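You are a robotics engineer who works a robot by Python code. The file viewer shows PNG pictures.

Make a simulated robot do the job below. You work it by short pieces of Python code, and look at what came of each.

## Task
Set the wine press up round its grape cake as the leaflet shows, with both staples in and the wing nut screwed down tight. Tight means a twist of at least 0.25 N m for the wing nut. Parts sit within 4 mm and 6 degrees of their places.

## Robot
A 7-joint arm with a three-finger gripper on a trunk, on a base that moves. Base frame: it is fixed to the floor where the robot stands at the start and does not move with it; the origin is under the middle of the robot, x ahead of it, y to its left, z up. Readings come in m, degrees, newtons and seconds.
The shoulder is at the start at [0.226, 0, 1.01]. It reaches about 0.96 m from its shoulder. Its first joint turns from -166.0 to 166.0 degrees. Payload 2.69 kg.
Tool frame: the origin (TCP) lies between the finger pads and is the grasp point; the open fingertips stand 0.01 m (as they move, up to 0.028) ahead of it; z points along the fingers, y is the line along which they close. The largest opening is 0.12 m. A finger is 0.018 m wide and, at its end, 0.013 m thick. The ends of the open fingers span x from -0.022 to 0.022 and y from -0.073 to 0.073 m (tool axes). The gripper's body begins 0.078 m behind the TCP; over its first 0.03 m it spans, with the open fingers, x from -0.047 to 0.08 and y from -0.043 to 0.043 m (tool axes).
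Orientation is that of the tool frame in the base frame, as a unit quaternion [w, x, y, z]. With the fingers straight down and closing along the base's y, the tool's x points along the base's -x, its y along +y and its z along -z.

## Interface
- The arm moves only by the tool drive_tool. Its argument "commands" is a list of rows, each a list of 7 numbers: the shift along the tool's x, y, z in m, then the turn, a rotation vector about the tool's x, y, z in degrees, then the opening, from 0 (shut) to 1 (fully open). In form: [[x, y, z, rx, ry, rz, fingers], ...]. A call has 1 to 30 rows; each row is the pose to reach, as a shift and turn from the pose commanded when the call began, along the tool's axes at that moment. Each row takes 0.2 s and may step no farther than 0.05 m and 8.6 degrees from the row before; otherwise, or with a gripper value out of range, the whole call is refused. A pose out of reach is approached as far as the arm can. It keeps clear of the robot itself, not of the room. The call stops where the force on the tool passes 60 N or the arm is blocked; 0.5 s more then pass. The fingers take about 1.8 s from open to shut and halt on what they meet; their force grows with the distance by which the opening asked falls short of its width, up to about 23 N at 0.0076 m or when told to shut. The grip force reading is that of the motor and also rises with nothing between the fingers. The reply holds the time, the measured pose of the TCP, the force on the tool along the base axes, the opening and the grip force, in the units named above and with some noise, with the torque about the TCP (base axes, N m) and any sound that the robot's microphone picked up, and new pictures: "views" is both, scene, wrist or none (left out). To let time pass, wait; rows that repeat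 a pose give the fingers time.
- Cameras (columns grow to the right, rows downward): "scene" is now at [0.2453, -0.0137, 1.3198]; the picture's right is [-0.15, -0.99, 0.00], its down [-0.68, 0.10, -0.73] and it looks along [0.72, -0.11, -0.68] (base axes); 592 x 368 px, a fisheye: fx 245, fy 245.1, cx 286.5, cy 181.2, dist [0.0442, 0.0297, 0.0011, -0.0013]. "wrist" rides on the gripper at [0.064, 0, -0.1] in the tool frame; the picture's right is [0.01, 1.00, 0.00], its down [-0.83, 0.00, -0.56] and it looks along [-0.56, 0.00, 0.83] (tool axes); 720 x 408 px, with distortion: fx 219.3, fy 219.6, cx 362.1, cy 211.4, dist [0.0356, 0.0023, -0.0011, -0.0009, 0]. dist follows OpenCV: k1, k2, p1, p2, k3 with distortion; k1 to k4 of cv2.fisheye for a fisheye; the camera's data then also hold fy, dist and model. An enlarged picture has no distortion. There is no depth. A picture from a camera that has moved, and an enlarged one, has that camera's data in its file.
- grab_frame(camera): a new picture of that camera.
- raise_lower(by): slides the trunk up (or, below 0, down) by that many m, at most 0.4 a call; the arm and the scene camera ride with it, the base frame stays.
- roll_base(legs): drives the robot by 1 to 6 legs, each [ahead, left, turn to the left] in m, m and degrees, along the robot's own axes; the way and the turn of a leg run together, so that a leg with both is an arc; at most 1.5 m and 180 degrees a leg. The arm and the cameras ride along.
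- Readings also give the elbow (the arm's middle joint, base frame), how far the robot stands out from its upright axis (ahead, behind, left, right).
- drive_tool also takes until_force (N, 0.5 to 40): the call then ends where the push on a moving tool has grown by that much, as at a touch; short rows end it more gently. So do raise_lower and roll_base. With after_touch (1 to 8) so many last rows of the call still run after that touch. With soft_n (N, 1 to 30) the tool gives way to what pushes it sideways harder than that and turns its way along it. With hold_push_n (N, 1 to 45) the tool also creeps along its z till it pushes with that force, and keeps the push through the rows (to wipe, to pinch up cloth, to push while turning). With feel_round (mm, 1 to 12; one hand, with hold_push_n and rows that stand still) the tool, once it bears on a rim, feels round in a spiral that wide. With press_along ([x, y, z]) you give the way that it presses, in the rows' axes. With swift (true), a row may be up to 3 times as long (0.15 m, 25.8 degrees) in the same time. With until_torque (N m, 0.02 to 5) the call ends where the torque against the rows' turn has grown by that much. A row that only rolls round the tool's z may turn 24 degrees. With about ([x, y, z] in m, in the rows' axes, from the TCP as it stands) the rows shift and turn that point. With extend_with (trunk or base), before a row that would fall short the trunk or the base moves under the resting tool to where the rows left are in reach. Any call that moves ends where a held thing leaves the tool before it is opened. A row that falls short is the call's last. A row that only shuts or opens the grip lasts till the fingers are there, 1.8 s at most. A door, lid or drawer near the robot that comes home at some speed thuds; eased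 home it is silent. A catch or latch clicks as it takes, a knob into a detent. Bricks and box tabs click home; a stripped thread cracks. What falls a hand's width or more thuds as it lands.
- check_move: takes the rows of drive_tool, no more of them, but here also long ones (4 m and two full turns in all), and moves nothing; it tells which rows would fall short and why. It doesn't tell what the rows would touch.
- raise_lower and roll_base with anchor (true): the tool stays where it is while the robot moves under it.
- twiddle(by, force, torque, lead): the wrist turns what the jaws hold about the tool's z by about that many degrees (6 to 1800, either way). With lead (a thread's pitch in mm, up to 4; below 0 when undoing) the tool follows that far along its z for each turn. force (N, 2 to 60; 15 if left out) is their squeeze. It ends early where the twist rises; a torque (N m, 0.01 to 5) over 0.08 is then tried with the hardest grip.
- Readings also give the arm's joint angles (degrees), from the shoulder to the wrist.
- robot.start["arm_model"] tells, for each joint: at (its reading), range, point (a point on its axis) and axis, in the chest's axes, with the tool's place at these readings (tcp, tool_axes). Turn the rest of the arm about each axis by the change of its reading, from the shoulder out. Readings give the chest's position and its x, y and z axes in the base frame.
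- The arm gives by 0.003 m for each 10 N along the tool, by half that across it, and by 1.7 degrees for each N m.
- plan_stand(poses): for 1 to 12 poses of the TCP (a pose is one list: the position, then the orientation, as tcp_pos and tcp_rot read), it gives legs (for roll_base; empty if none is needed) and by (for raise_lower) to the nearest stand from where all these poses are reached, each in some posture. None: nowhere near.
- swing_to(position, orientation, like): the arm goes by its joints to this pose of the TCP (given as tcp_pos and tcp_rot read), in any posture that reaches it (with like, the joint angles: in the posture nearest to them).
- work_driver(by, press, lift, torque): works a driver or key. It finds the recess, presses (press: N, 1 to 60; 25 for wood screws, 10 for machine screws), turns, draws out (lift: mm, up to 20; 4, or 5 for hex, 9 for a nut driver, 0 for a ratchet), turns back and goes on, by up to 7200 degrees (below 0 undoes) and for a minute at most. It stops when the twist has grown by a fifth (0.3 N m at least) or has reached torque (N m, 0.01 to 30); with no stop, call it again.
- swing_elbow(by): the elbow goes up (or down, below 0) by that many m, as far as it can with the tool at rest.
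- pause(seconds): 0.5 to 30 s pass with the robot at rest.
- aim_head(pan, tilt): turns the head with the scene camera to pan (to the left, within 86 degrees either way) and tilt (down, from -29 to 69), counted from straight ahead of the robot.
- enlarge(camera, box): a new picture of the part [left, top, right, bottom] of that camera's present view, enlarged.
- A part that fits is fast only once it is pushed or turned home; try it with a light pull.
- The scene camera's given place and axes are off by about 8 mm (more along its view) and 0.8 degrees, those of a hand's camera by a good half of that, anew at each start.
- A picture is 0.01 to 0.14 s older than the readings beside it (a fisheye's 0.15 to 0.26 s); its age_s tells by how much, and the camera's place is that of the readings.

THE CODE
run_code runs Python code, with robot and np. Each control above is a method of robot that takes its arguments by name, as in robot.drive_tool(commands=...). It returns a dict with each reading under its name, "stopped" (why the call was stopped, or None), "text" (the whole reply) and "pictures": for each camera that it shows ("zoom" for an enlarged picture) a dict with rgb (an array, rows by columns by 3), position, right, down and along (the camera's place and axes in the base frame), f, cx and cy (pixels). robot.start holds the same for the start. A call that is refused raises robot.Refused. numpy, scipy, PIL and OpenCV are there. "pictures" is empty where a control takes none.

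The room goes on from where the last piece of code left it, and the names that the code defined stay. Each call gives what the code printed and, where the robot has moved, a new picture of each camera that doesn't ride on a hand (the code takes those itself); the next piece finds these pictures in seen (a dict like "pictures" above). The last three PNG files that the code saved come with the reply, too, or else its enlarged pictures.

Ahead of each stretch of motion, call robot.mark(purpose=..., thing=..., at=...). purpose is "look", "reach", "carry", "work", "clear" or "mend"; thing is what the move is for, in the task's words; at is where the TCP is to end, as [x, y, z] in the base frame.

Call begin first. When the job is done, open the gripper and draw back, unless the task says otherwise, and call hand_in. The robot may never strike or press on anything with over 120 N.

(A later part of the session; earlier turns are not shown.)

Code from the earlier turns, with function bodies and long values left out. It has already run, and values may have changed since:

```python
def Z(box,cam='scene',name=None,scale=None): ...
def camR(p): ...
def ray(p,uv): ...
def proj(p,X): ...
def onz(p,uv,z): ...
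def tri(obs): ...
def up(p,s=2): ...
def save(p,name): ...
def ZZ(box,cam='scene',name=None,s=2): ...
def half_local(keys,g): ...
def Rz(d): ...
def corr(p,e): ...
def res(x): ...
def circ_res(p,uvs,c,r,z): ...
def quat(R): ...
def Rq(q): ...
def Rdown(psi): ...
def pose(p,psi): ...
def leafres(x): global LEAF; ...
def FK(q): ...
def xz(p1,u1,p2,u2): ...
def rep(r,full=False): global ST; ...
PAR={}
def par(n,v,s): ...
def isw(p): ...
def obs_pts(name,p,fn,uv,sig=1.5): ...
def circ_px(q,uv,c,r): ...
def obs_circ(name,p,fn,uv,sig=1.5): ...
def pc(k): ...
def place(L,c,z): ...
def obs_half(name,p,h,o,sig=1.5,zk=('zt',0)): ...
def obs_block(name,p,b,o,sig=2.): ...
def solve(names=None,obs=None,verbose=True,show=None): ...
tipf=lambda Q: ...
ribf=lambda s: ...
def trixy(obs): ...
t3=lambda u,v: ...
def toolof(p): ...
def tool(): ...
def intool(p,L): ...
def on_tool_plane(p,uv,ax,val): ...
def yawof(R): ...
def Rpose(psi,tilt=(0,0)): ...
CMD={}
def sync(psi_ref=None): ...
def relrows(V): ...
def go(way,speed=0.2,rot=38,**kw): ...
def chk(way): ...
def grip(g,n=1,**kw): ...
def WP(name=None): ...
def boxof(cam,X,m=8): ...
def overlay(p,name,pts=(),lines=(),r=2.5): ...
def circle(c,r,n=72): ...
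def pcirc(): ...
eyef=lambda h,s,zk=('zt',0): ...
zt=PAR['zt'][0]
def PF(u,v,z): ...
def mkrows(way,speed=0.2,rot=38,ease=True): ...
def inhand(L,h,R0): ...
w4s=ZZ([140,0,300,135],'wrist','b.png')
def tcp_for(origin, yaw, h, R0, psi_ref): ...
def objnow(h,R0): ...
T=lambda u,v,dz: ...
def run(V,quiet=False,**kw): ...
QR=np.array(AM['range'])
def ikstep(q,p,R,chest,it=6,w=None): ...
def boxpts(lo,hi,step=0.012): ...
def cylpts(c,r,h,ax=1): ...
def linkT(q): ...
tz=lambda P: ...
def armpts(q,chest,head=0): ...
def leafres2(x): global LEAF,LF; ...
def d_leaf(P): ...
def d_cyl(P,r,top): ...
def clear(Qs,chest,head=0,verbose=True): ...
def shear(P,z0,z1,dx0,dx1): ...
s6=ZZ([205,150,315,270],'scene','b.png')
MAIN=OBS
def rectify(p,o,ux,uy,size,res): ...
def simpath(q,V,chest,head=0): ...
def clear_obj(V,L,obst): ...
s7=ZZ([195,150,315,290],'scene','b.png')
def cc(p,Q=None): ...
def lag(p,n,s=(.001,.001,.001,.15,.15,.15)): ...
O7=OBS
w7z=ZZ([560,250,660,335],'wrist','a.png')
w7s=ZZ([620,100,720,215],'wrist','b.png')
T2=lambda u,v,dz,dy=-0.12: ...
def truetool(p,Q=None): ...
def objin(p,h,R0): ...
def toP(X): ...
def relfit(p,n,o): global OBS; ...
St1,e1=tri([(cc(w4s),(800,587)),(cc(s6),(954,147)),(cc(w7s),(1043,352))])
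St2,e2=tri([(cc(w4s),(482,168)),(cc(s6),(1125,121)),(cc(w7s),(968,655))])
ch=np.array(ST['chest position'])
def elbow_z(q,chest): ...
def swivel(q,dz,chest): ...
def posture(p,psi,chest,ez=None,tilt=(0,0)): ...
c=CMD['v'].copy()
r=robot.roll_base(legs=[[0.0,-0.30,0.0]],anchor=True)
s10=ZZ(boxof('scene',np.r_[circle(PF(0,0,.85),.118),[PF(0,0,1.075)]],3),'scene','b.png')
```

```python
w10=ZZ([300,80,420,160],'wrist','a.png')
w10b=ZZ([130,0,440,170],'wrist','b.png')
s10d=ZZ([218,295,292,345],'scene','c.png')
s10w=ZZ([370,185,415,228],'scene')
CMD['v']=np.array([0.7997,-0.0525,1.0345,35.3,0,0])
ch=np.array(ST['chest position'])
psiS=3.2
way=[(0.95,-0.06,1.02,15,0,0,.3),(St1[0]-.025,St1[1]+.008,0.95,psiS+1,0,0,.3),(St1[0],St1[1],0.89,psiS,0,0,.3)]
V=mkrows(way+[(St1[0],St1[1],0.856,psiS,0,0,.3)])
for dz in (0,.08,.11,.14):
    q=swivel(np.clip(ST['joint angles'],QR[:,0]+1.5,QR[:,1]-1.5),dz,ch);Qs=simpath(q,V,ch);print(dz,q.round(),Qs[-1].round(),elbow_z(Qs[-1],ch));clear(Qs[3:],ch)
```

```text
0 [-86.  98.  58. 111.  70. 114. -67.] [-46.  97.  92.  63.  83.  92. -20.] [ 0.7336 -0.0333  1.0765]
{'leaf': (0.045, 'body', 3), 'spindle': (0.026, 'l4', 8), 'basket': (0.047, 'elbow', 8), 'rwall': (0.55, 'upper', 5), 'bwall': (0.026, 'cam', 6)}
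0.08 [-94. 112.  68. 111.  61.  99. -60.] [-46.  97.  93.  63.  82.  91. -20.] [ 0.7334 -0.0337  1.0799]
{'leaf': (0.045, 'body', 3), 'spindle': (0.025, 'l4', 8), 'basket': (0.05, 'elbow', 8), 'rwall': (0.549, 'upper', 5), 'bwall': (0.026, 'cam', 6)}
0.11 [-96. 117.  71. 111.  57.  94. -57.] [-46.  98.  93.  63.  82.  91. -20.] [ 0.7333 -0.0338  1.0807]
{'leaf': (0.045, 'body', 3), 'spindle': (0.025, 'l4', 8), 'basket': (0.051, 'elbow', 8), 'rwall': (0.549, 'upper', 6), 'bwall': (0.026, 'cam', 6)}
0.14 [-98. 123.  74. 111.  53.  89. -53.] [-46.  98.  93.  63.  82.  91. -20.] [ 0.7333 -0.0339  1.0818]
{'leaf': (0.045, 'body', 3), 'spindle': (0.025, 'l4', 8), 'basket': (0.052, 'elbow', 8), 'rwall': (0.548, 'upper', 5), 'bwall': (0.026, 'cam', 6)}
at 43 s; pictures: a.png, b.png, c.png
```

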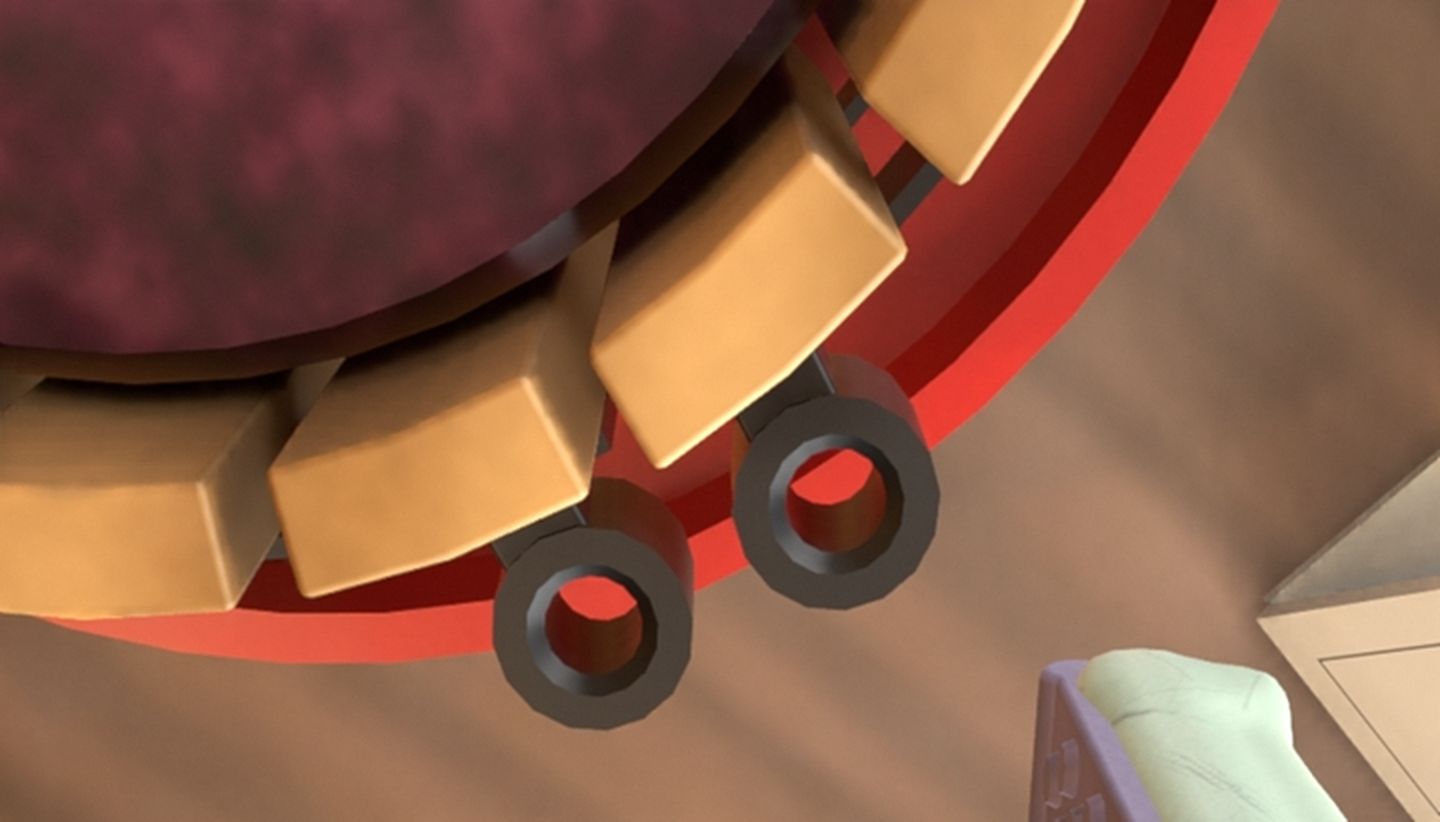

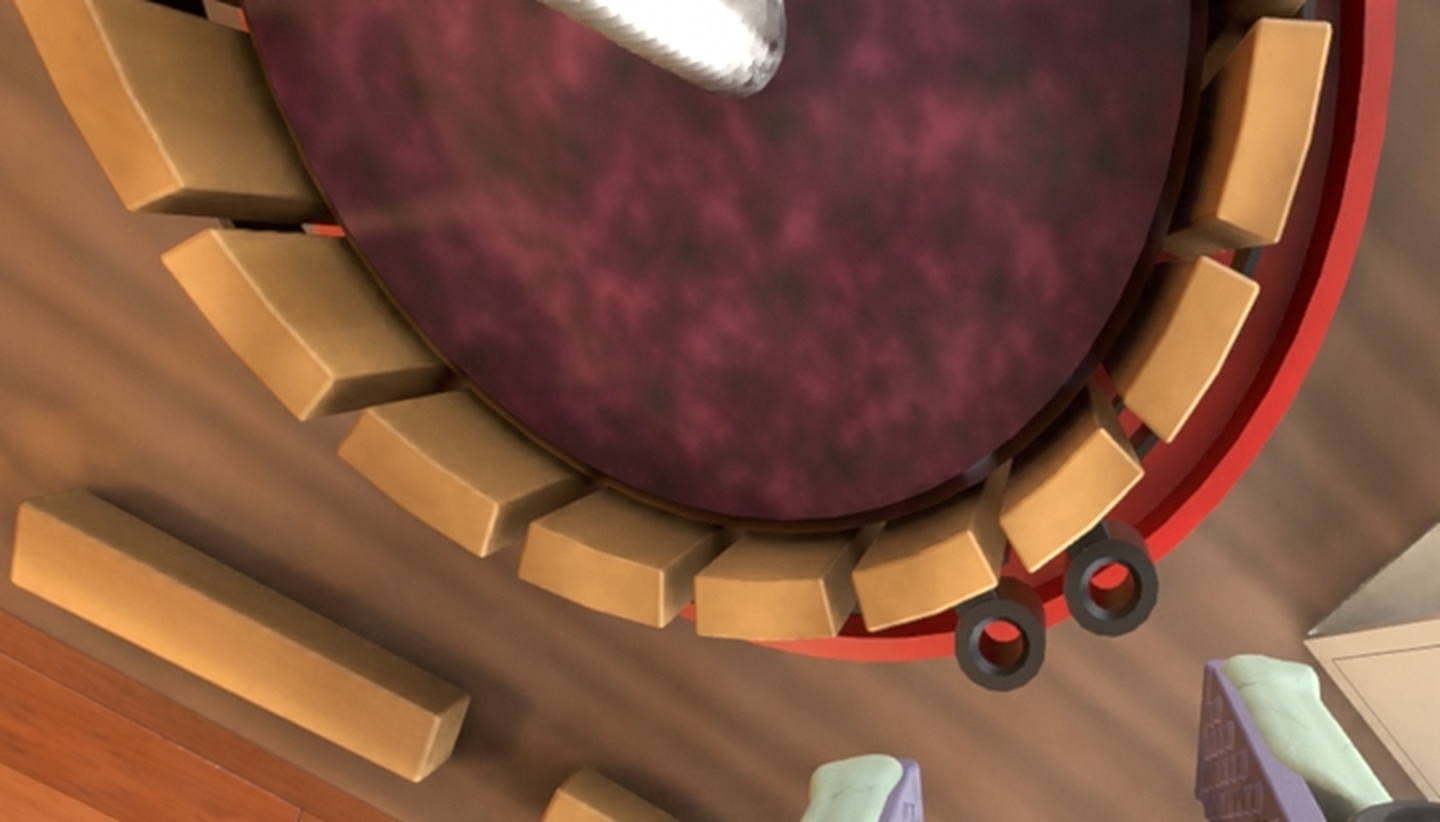

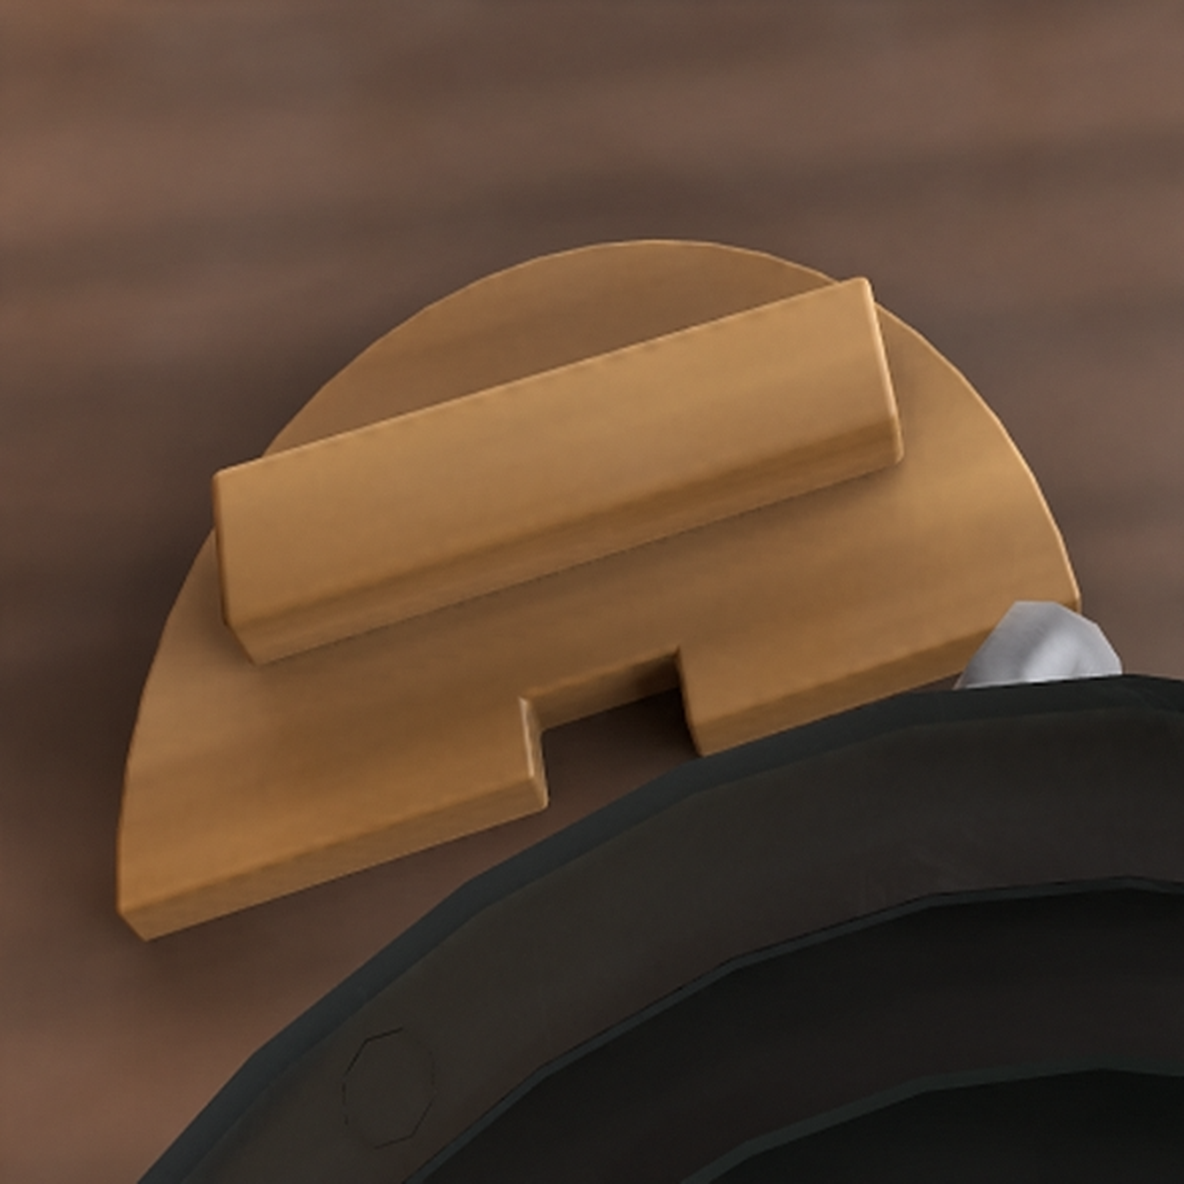

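```python
OBS=[o for o in O7 if o[0] in ('s6','s6e','s6t','w7h1','s7t','s7h1','w7rim')]
par('H2p',PAR['P']+[0,0,180],[.01,.01,3]);lag([w10,w10b],'lw10',(.002,.002,.002,.15,.15,.15));lag([s10,s10d,s10w],'ls10',(.001,.001,.001,.05,.05,.05))
obs_half('w10h2',w10b,'H2p',{(0,0,0,1):(968,527),(0,0,1,1):(997,585),(0,1,0,1):(852,571),(0,1,1,1):(868,630),(1,0,0,1):(821,576),(1,0,1,1):(836,635),(1,1,0,1):(695,576),(1,1,1,1):(697,635),(2,0,0,1):(663,570),(2,0,1,1):(663,627),(2,1,0,1):(529,523),(2,1,1,1):(519,578),(3,0,0,1):(497,506),(3,0,1,1):(483,558),(3,1,0,1):(364,408),(3,1,1,1):(338,453),(4,0,0,1):(333,378),(4,0,1,1):(302,421),(4,1,0,1):(211,227),(4,1,1,1):(162,258),(5,0,0,1):(183,186),(5,0,1,1):(130,211)},1.5,('zf',0))
obs_half('w10h1',w10b,'H1p',{(8,1,0,1):(999,517),(8,1,1,1):(1032,572),(8,0,0,1):(1100,425),(8,0,1,1):(1144,474),(7,1,0,1):(1121,395),(7,1,1,1):(1169,443),(7,0,0,1):(1202,254),(7,0,1,1):(1259,287),(6,1,0,1):(1217,215),(6,1,1,1):(1277,243),(6,0,0,1):(1260,17),(6,0,1,1):(1331,23)},1.5,('zf',0))
obs_pts('w10e',w10,lambda Q:np.r_[eyef('H2p',(1,),('zf',0))(Q),eyef('H1p',(-1,),('zf',0))(Q)],[(592.5,628),(836,503)],2)
obs_circ('w10rim',w10b,pc('rim'),[(1395,10),(1375,180),(1330,330),(1260,450),(1170,552),(900,660),(780,653)],3)
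obs_circ('w10cake',w10,pc('cake'),[(60,349),(220,348),(380,313),(520,245),(620,172),(720,72)],4)
obs_half('s10h2',s10,'H2p',{(0,0,0,1):(706,465),(0,0,1,1):(738,475),(0,1,0,1):(631,530),(0,1,1,1):(652,547),(1,0,0,1):(608,546),(1,0,1,1):(629,566),(1,1,0,1):(513,599),(1,1,1,1):(520,627),(2,0,0,1):(486,610),(2,0,1,1):(490,640),(2,1,0,1):(384,643),(2,1,1,1):(373,679),(3,0,0,1):(358,648),(3,0,1,1):(343,685),(3,1,0,1):(263,652),(3,1,1,1):(234,689),(4,0,0,1):(239,649),(4,0,1,1):(208,688),(4,1,0,1):(167,628),(4,1,1,1):(125,662),(5,1,1,1):(66,602),(6,0,1,1):(59,584),(6,1,1,1):(57,514),(7,0,1,1):(63,495),(7,1,1,1):(102,420),(8,0,1,1):(116,402),(8,0,0,1):(152,400),(8,1,1,1):(181,330),(8,1,0,1):(209,336)},1.5,('zf',0))
obs_half('s10h1',s10,'H1p',{(0,0,1,1):(207,311),(0,0,0,1):(237,317),(2,1,1,1):(532,163),(3,0,1,1):(556,158),(3,1,1,1):(644,154),(4,0,1,1):(663,156),(8,1,0,1):(723,449),(8,1,1,1):(755,457),(8,0,0,1):(768,382),(8,0,1,1):(805,382)},1.5,('zf',0))
obs_pts('s10e',s10,lambda Q:np.r_[eyef('H2p',(1,),('zf',0))(Q),eyef('H1p',(-1,),('zf',0))(Q),ribf(-1)(Q)],[(795,572),(861,497),(941,741)],1.5)
solve(['H1p','H2p','zf','lw7','ls7','ls6','lw10','ls10']);O10=OBS;OBS=MAIN
ER=np.r_[eyef('H2p',(1,),('zf',0))(PAR),eyef('H1p',(-1,),('zf',0))(PAR)];EL=np.r_[eyef('H2p',(-1,),('zf',0))(PAR),eyef('H1p',(1,),('zf',0))(PAR)]
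print(toP(ER),toP(EL),toP(onz(cc(w10),[(592.5,628),(836,503)],ER[0,2])))
r=go(way)
clear(ST['joint angles'],np.array(ST['chest position']))
W11=WP('a.png');w11=ZZ([300,90,530,240],'wrist','b.png')
```

```text
H1p [  0.8492   0.0387 -25.5514] +- [0.0002 0.0001 0.0599]
H2p [  0.8499   0.0396 154.9362] +- [0.0002 0.0001 0.0658]
zf [0.8361] +- [0.0002]
lw7 [ 0.0008  0.0006  0.0016  0.0292 -0.0665  0.0367] +- [0.0004 0.0004 0.0005 0.1056 0.1152 0.0931]
ls7 [ 0.0002  0.0003 -0.0002  0.0205 -0.003   0.0384] +- [0.0004 0.0004 0.0004 0.0406 0.0361 0.0456]
ls6 [ 0.0001  0.0001 -0.0003  0.0425 -0.0104 -0.0114] +- [0.0004 0.0003 0.0004 0.0381 0.0362 0.0396]
lw10 [ 0.0025 -0.0008  0.0003  0.141  -0.0136 -0.1422] +- [0.0005 0.0003 0.0003 0.0935 0.1175 0.0726]
ls10 [ 0.0003 -0.0003 -0.0002  0.0172  0.0108  0.0087] +- [0.0005 0.0004 0.0006 0.0414 0.0414 0.0419]
{'s6': 1.0, 's6e': 1.7, 's6t': 0.9, 'w7h1': 0.8, 'w7rim': 2.3, 's7t': 1.0, 's7h1': 0.9, 'w10h2': 1.6, 'w10h1': 2.0, 'w10e': 4.0, 'w10rim': 1.7, 'w10cake': 1.5, 's10h2': 1.1, 's10h1': 1.1, 's10e': 2.1}
[[-0.0109 -0.0935  0.9395]
 [ 0.0125 -0.0945  0.9395]] [[-0.0117  0.0951  0.9395]
 [ 0.0133  0.094   0.9395]] [[-0.0106 -0.0933  0.9395]
 [ 0.012  -0.0943  0.9395]]
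time: 45.7 | tcp_pos: [1.0873, -0.1045, 0.891] | tcp_rot: [0.002, 1.0, 0.027, 0.0] | force: [0.1, 0.7, -0.3] | ft_torque: [-0.02, 0.01, -0.02] | grip_width: 0.036 | gripper_force: 0.0 | joint angles: [-45.0, 97.5, 87.1, 61.5, 84.5, 96.2, -19.6] | elbow: [0.7354, -0.0338, 1.0827] | joints allow a turn about the tool's z of: [190.0, -150.0] | trunk travel left (down, up): [-0.613, 0.001] | robot x, y, heading: [0.2337, -0.265, 0.2] | chest position: [0.3603, -0.266, 1.0348]
   cmd [ 1.0877 -0.1057  0.89    3.2     0.      0.    ] meas [ 1.0884 -0.1037  0.8889  3.0667 -0.1668  0.1323]
{'leaf': (0.071, 'fore', 0), 'spindle': (0.032, 'l4', 0), 'basket': (0.056, 'elbow', 0), 'rwall': (0.552, 'upper', 0), 'bwall': (0.025, 'cam', 0)}
at 46 s; pictures: scene, a.png, b.png
```

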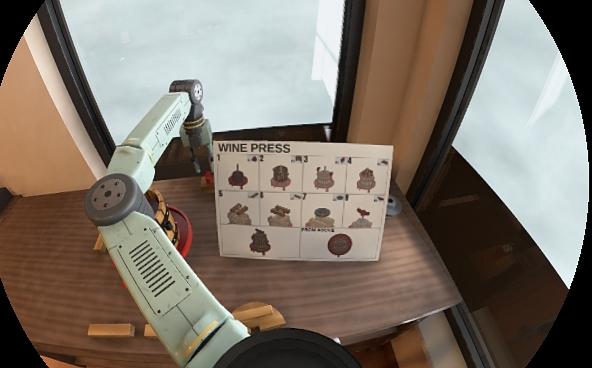

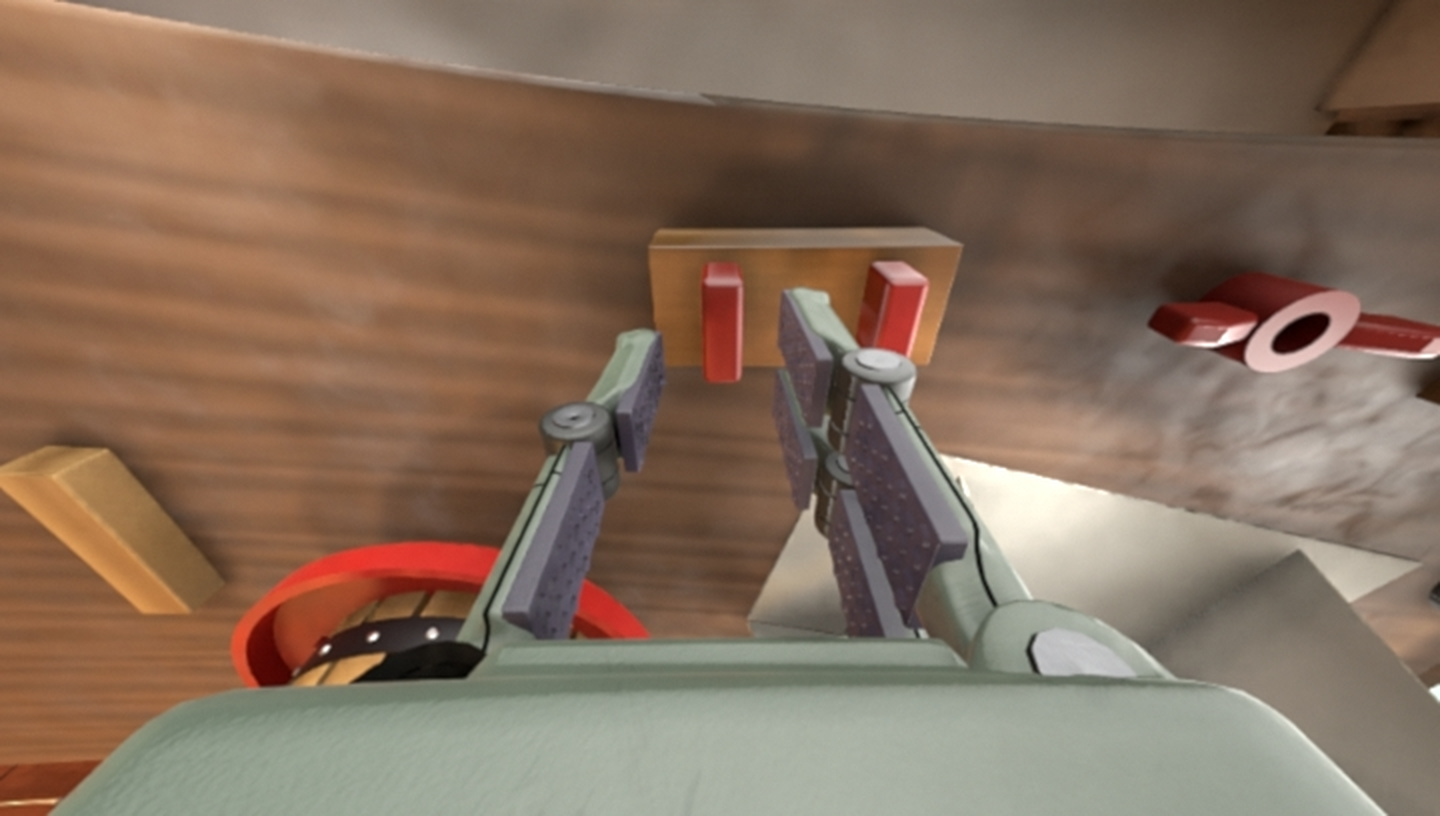

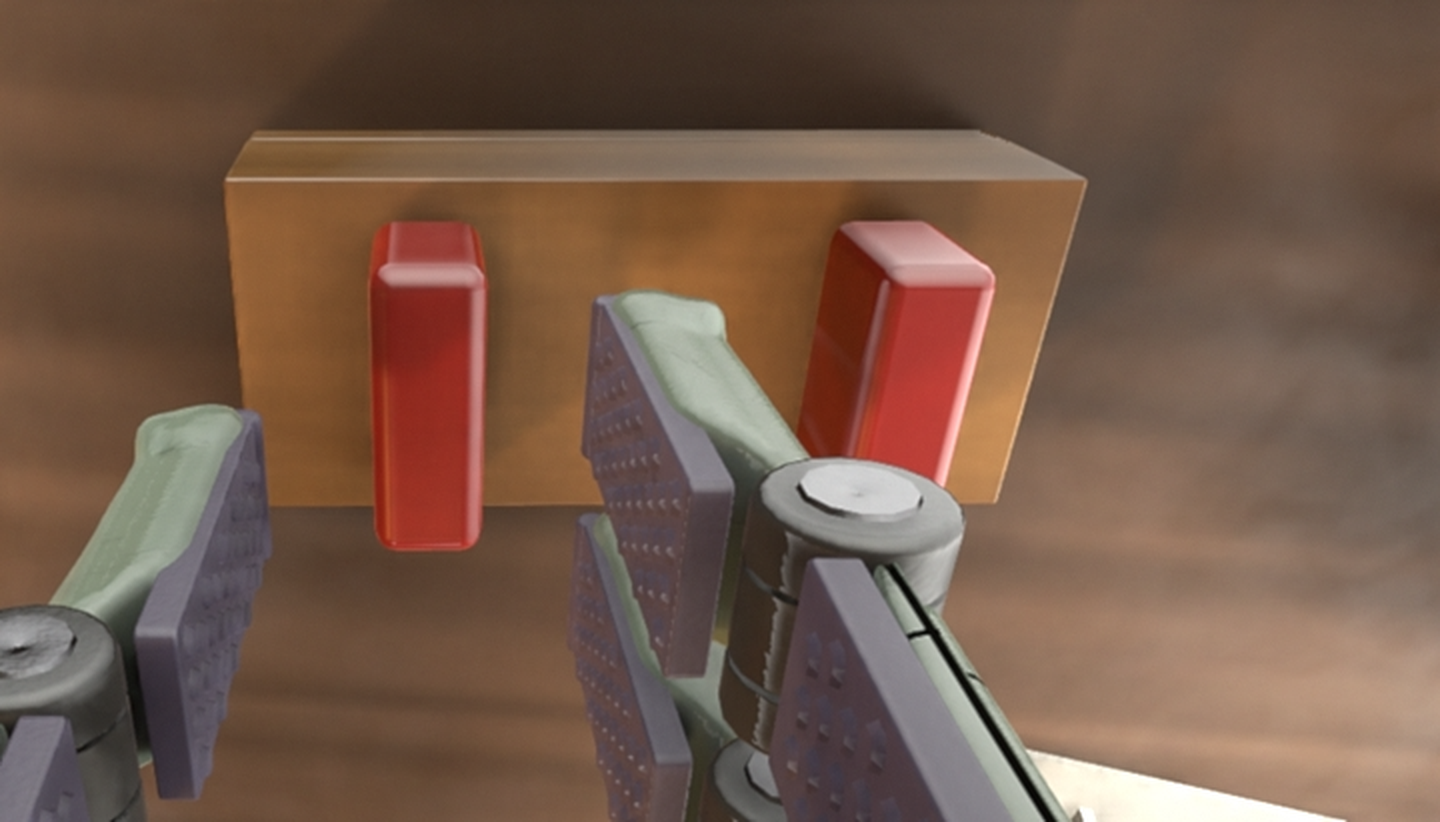

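```python
w11n=ZZ([570,120,720,205],'wrist','c.png')
t_,R_=toolof(w11)
hb=onz(cc(w11),[(224,180),(1087,180),(997,502)],0.8125);print(hb,np.linalg.norm(hb[0]-hb[1]),np.degrees(np.arctan2(*(hb[0]-hb[1])[[1,0]]))-90)
P_=onz(cc(w11),[(386,287),(472,287),(468,545),(390,545),(890,287),(981,287)],0.8387);print(P_);c1=P_[:4].mean(0);print(c1,(c1-t_)@R_)
c2=c1+(P_[4:].mean(0)-P_[:2].mean(0));print(c2)
off=CMD['v'][:3]-t_;print(off)
gs=np.array([c1[0]+off[0]*.6,c1[1]+off[1]*.6,0.8557]);print(gs)
r=go([(*gs,3.3,0,0,.28)],speed=0.06)
r=grip(0)
w12=ZZ([310,130,420,260],'wrist','a.png')
```

```text
[[ 1.1096 -0.0749  0.8125]
 [ 1.1162 -0.1943  0.8125]
 [ 1.067  -0.1973  0.8125]] 0.11953432113695568 3.204940322188449
[[ 1.1039 -0.098   0.8387]
 [ 1.1045 -0.1086  0.8387]
 [ 1.0687 -0.1107  0.8387]
 [ 1.0681 -0.0998  0.8387]
 [ 1.1073 -0.1602  0.8387]
 [ 1.108  -0.1715  0.8387]]
[ 1.0863 -0.1043  0.8387] [-0.002   0.0003  0.0502]
[ 1.0897 -0.1669  0.8387]
[-0.0007 -0.002   0.0011]
[ 1.0859 -0.1055  0.8557]
time: 47.0 | tcp_pos: [1.0872, -0.1046, 0.8557] | tcp_rot: [0.002, 1.0, 0.027, 0.0] | force: [0.2, -0.1, 0.0] | ft_torque: [0.01, 0.04, -0.02] | grip_width: 0.0328 | gripper_force: 0.0 | joint angles: [-45.8, 95.0, 88.6, 63.4, 85.9, 93.5, -20.5] | elbow: [0.7344, -0.0296, 1.0659] | joints allow a turn about the tool's z of: [190.0, -150.0] | trunk travel left (down, up): [-0.613, 0.001] | robot x, y, heading: [0.2337, -0.265, 0.2] | chest position: [0.3604, -0.266, 1.0347]
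   cmd [ 1.0859 -0.1055  0.8557  3.3     0.      0.    ] meas [ 1.086  -0.1051  0.8562  3.1231 -0.1589  0.3161]
time: 48.0 | tcp_pos: [1.0872, -0.105, 0.8557] | tcp_rot: [0.002, 1.0, 0.027, 0.0] | force: [0.2, -0.5, 0.4] | mean force: [0.04, -0.11, -0.04] | ft_torque: [-0.01, -0.02, -0.02] | grip_width: 0.0152 | gripper_force: 22.6 | joint angles: [-45.8, 95.0, 88.6, 63.5, 85.9, 93.5, -20.5] | elbow: [0.7344, -0.0296, 1.0659] | joints allow a turn about the tool's z of: [190.0, -150.0] | trunk travel left (down, up): [-0.613, 0.001] | robot x, y, heading: [0.2337, -0.265, 0.2] | chest position: [0.3604, -0.266, 1.0347]
   cmd [ 1.0859 -0.1055  0.8557  3.3     0.      0.    ] meas [ 1.0861 -0.1055  0.8562  3.1224 -0.1657  0.312 ]
at 48 s; pictures: scene, c.png, a.png
```

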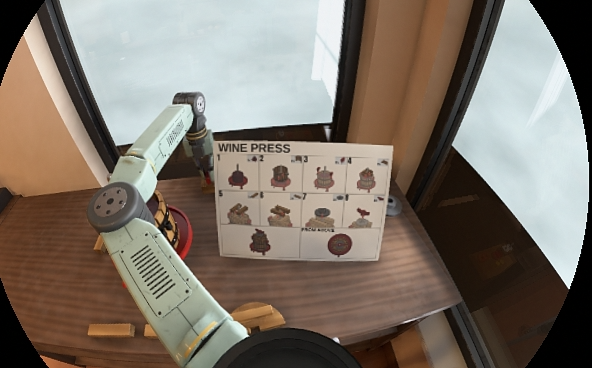

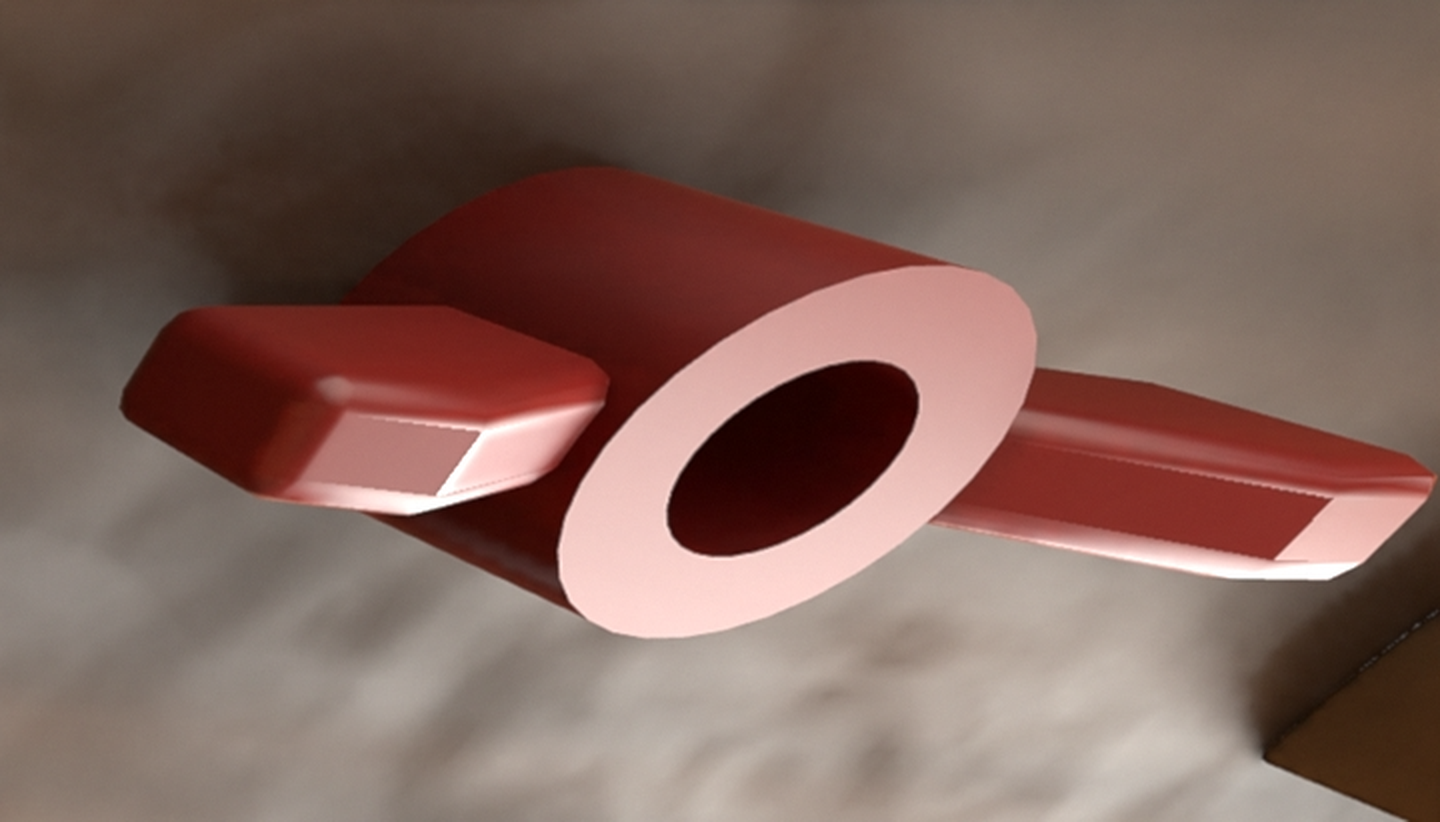

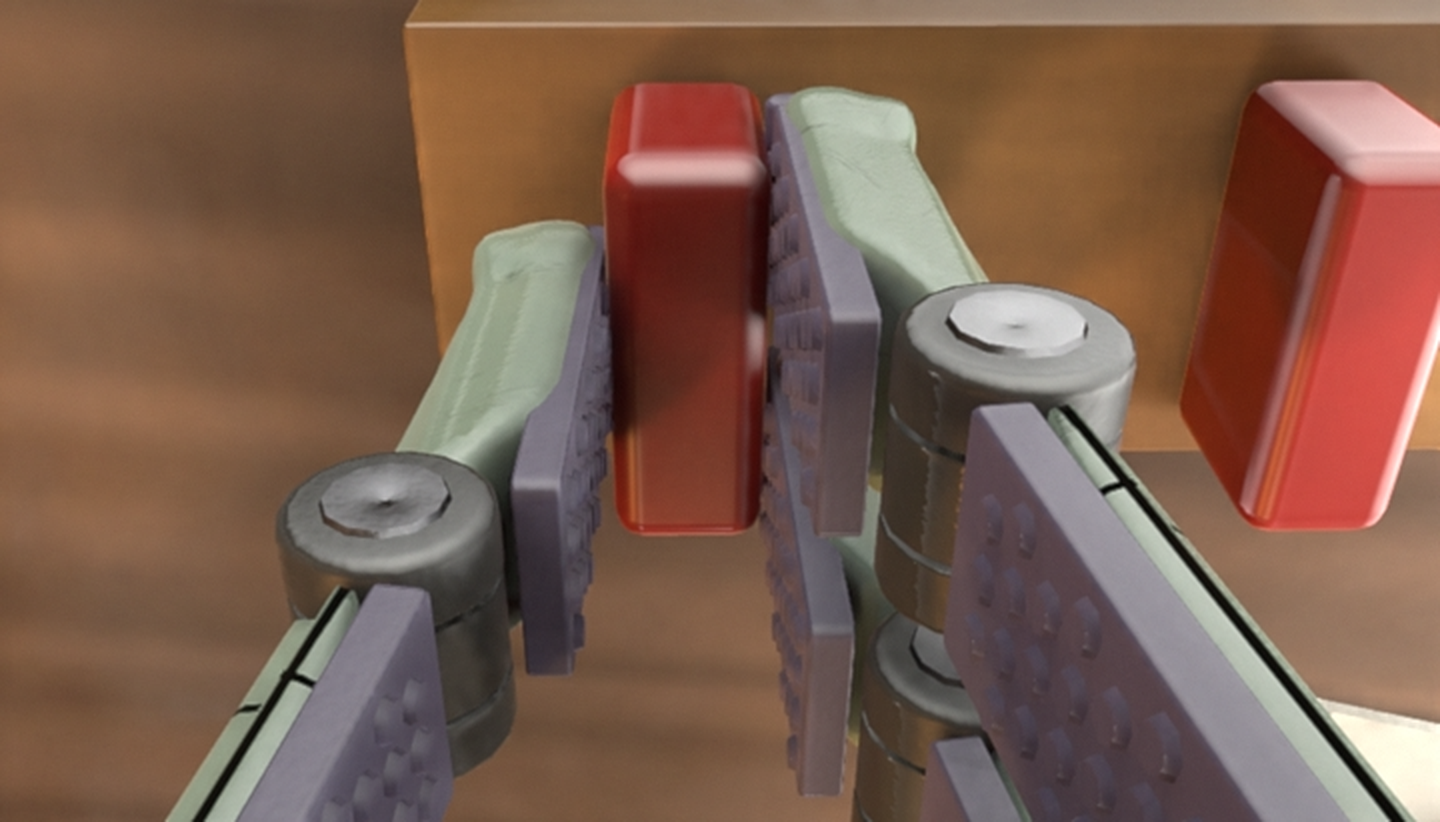

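```python
def seam(Ee): 
    d=Ee[1]-Ee[0];return Ee.mean(0),np.degrees(np.arctan2(d[1],d[0]))
cL,yL=seam(EL);cR,yR=seam(ER);print(cL,yL,cR,yR)
c=CMD['v']
way=[(c[0],c[1],0.895,3.3,0,0,0),(c[0]-.005,c[1]+.004,0.93,3,0,0,0),(1.04,-0.03,1.01,-6,0,0,0),(0.95,0.11,1.045,-21,0,0,0),(cL[0],cL[1],1.022,yL,0,0,0)]
ch=np.array(ST['chest position']);V=mkrows(way,speed=0.15);Qs=simpath(ST['joint angles'],V,ch);print(Qs.round());b=clear(Qs,ch);r=chk(way)
for q in Qs: print(clear(q,ch,verbose=False)['spindle'][:2],end=' ')
```

```text
[0.8898 0.1243 0.9395] -27.76828968637399 [ 0.8092 -0.0461  0.9395] -27.936944710090682
[[-46.  96.  88.  63.  85.  95. -21.]
 [-46.  98.  87.  62.  84.  97. -20.]
 [-46. 100.  85.  61.  83.  99. -19.]
 [-47. 102.  84.  61.  82. 101. -17.]
 [-49. 104.  84.  60.  80. 102. -13.]
 [-51. 106.  84.  60.  79. 103.  -9.]
 [-53. 108.  84.  59.  77. 104.  -3.]
 [-56. 109.  84.  59.  76. 104.   2.]
 [-58. 110.  85.  58.  75. 105.   7.]
 [-60. 111.  85.  57.  75. 105.  12.]
 [-62. 111.  85.  56.  74. 105.  18.]
 [-64. 112.  86.  55.  74. 106.  23.]
 [-68. 112.  85.  57.  73. 106.  28.]
 [-73. 112.  84.  63.  72. 105.  31.]
 [-78. 112.  84.  68.  72. 104.  32.]
 [-80. 111.  83.  71.  72. 103.  33.]
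 [-81. 111.  83.  73.  71. 102.  33.]]
{'leaf': (0.067, 'fore', 0), 'spindle': (0.026, 'l4', 0), 'basket': (0.047, 'elbow', 0), 'rwall': (0.552, 'upper', 2), 'bwall': (0.028, 'cam', 0)}
13 every row is in reach
(0.026, 'l4') (0.028, 'l4') (0.03, 'l4') (0.039, 'l4') (0.051, 'l4') (0.066, 'l4') (0.079, 'l4') (0.089, 'l4') (0.098, 'l4') (0.105, 'body') (0.09, 'body') (0.081, 'body') (0.076, 'body') (0.07, 'body') (0.062, 'body') (0.055, 'body') (0.052, 'body')
at 48 s; pictures: scene
```

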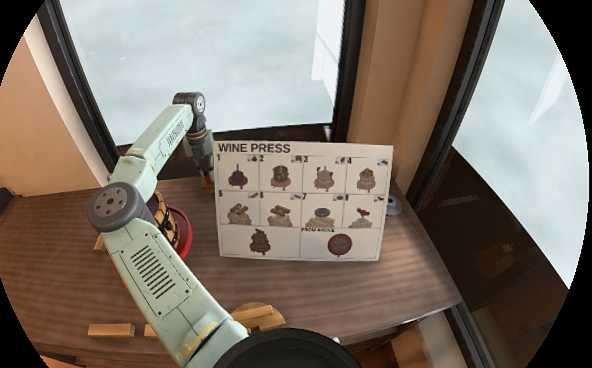

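```python
robot.mark(purpose='carry',thing='first staple',at=[float(cL[0]),float(cL[1]),0.99])
r=go(way,speed=0.15)
w13=ZZ([315,85,415,215],'wrist','a.png');W13=ZZ([330,0,640,320],'wrist','b.png')
s13=ZZ(boxof('scene',[cL+[0,0,-.01],cL+[0,0,.09]],14),'scene','c.png')
```

```text
time: 51.9 | tcp_pos: [0.8909, 0.1242, 1.0218] | tcp_rot: [0.001, 0.971, -0.237, 0.002] | force: [0.1, 0.4, -0.6] | ft_torque: [0.01, 0.0, -0.04] | grip_width: 0.0152 | gripper_force: 22.8 | joint angles: [-80.1, 107.3, 77.9, 72.7, 76.4, 106.0, 31.6] | elbow: [0.5498, 0.0659, 1.1484] | joints allow a turn about the tool's z of: [140.0, -130.0] | trunk travel left (down, up): [-0.613, 0.001] | robot x, y, heading: [0.2337, -0.265, 0.2] | chest position: [0.3604, -0.266, 1.0351]
   cmd [  0.8898   0.1243   1.022  -27.7683   0.       0.    ] meas [  0.8911   0.1234   1.0228 -27.5009  -0.0284  -0.0343]
at 52 s; pictures: scene, a.png, b.png, c.png
```

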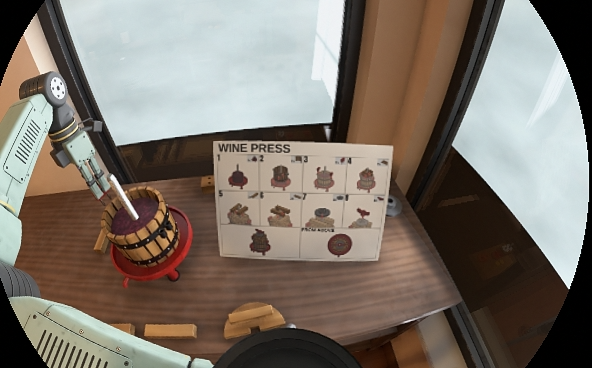

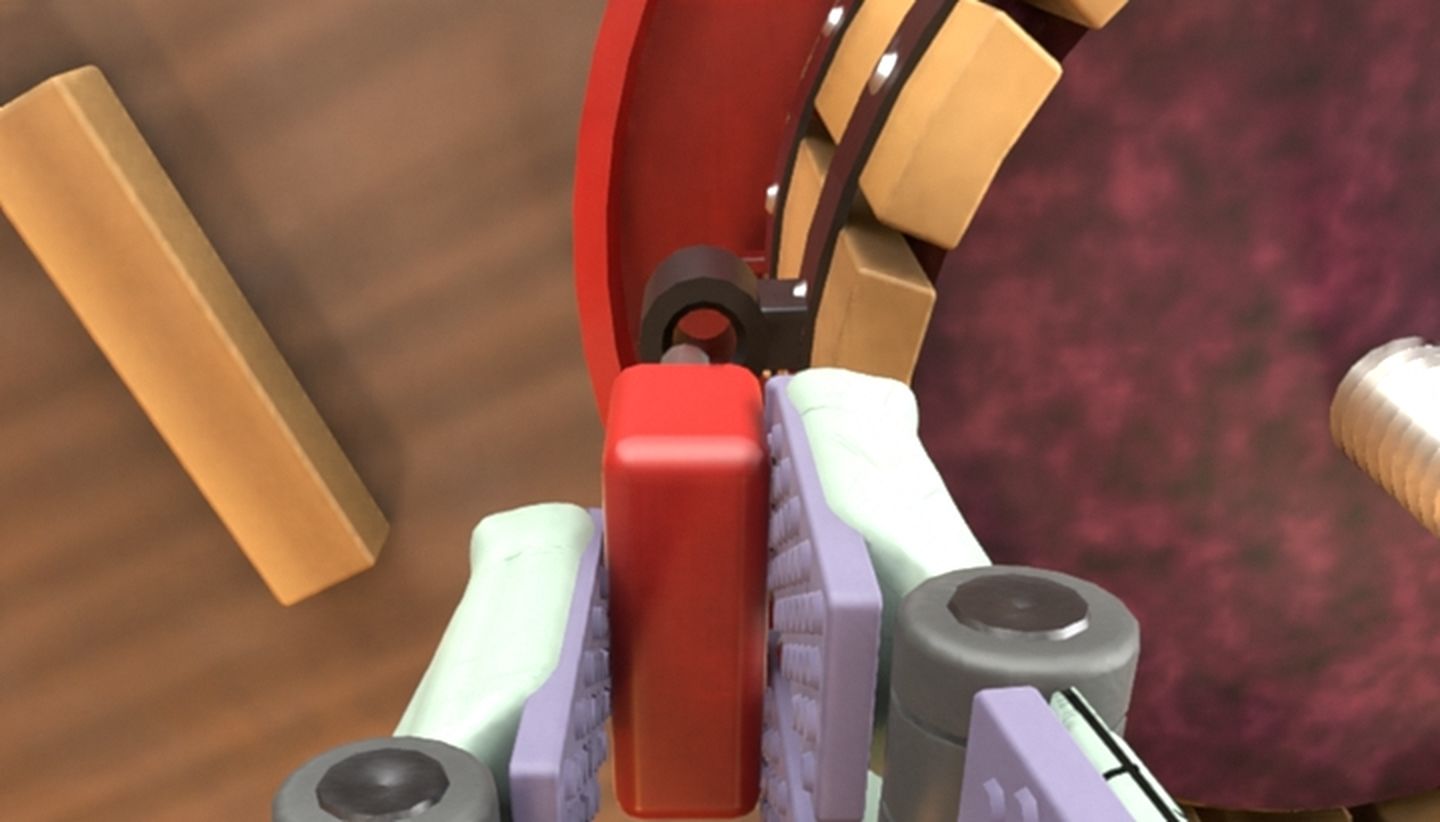

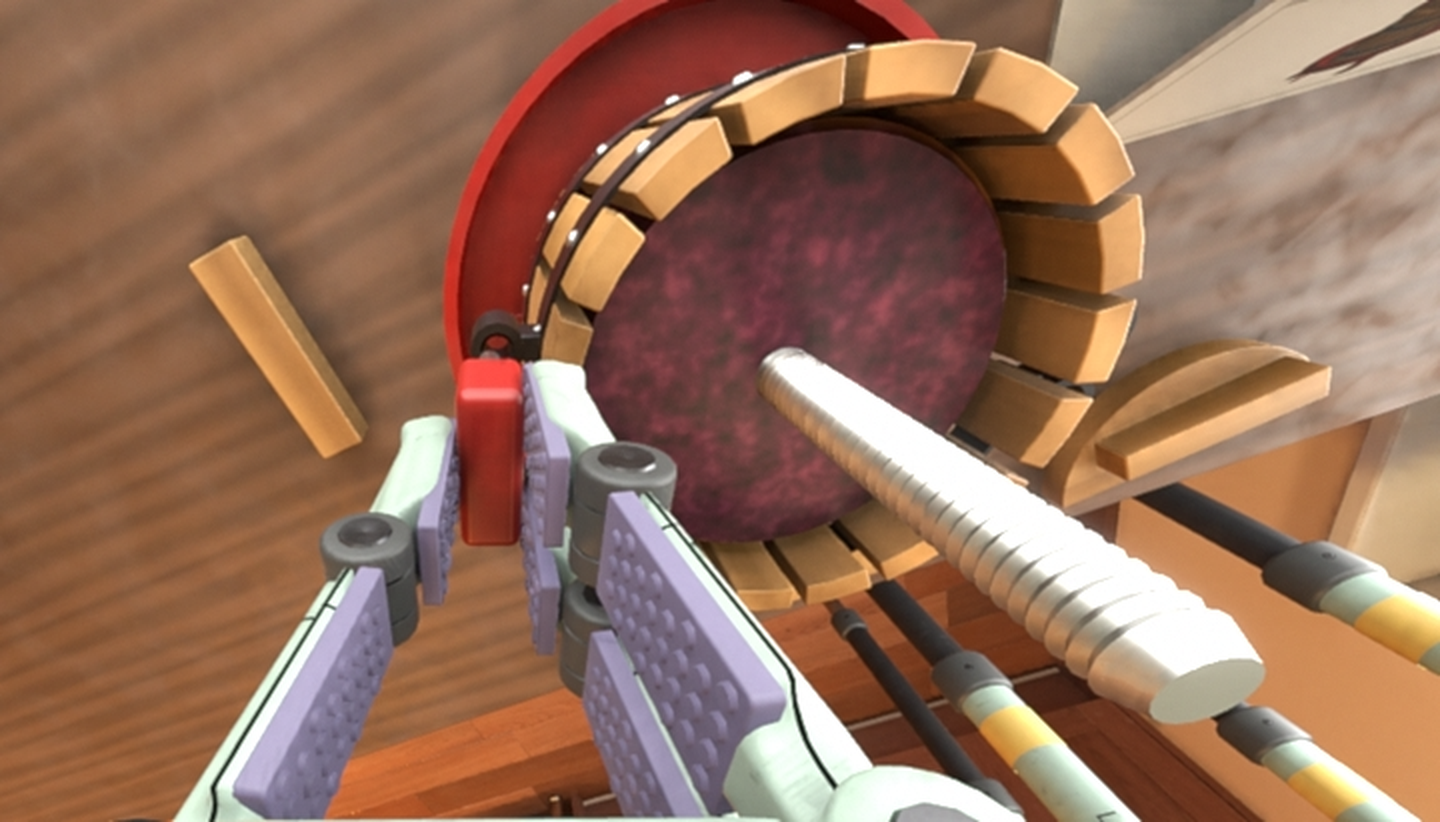

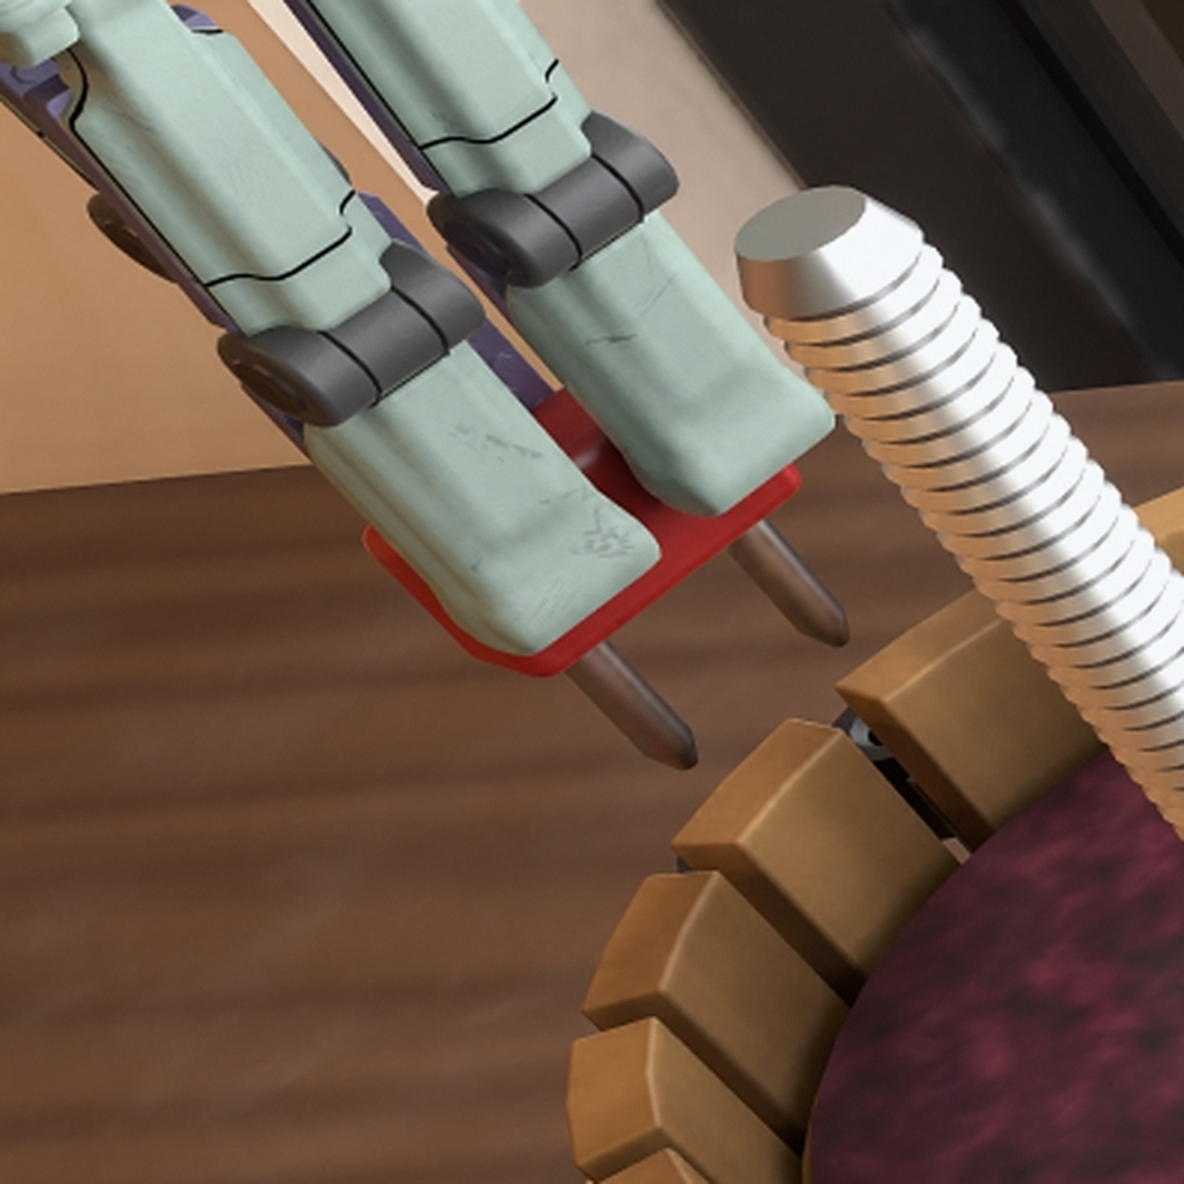

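```python
t_,R_=toolof(w13)
print('head',on_tool_plane(w12,[(628,186),(748,186),(742,527),(640,527)],2,0.0175))
print('eye',on_tool_plane(w13,[(701,340)],2,t_[2]-0.9395), 'model',(EL-t_)@R_)
print('pin',on_tool_plane(w13,[(686,367)],2,0.066))
q=cc(s13)
for uv in ((688,762),(841,640)):
    o=R_.T@(q['position']-t_);d=ray(q,uv)@R_;print('tip',o-d*o[1]/d[1])
print(proj(q,tipf(PAR)),proj(q,EL[1]),proj(cc(W13),tipf(PAR)))
print(tri([(q,(801,224)),(cc(W13),(1207,690))]),tipf(PAR))
```

```text
head [[ 0.0165 -0.0059  0.0175]
 [ 0.0165  0.0046  0.0175]
 [-0.0197  0.0049  0.0175]
 [-0.0197 -0.0055  0.0175]]
eye [[0.0093 0.0012 0.0833]] model [[-0.0141 -0.0003  0.0832]
 [ 0.0109 -0.0002  0.0832]]
pin [[ 0.0109 -0.0008  0.066 ]]
tip [-0.0123  0.      0.0678]
tip [0.0116 0.     0.0678]
[799.3484 223.241 ] [896.321  713.3577] [1200.135  686.153]
(array([0.848 , 0.0386, 1.071 ]), [4.645521240193342e-05, 4.645521240184534e-05]) [np.float64(0.8486922094955097), np.float64(0.03918399889200236), np.float64(1.0705999454085497)]
at 52 s; pictures: none, as the robot has not moved
```

```python
c=CMD['v'].copy();d=R_@[-0.0017,0.0017,0];x_,y_=c[0]+d[0],c[1]+d[1]
r=run([(x_,y_,z,c[3],0,0,0) for z in (1.018,1.014,1.010,1.007,1.004,1.001,0.998,0.995,0.9925,0.991)],until_force=5)
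w14=ZZ([315,85,415,215],'wrist','a.png')
s14=ZZ(boxof('scene',[cL+[0,0,-.01],cL+[0,0,.06]],14),'scene','c.png')
```

```text
time: 54.2 | tcp_pos: [0.8874, 0.1225, 0.9898] | tcp_rot: [0.0, 0.971, -0.237, 0.002] | force: [1.7, 1.3, 1.6] | ft_torque: [0.0, -0.07, 0.03] | grip_width: 0.0152 | gripper_force: 22.9 | joint angles: [-82.1, 104.9, 79.1, 77.2, 77.6, 103.4, 29.8] | elbow: [0.5404, 0.072, 1.1344] | joints allow a turn about the tool's z of: [140.0, -160.0] | trunk travel left (down, up): [-0.613, 0.001] | robot x, y, heading: [0.2337, -0.2649, 0.2] | chest position: [0.3604, -0.266, 1.0351]
   cmd [  0.8875   0.1236   0.991  -27.7683   0.       0.    ] meas [  0.8872   0.1223   0.9902 -27.4946   0.0535  -0.1063]
at 54 s; pictures: scene, a.png, c.png
```

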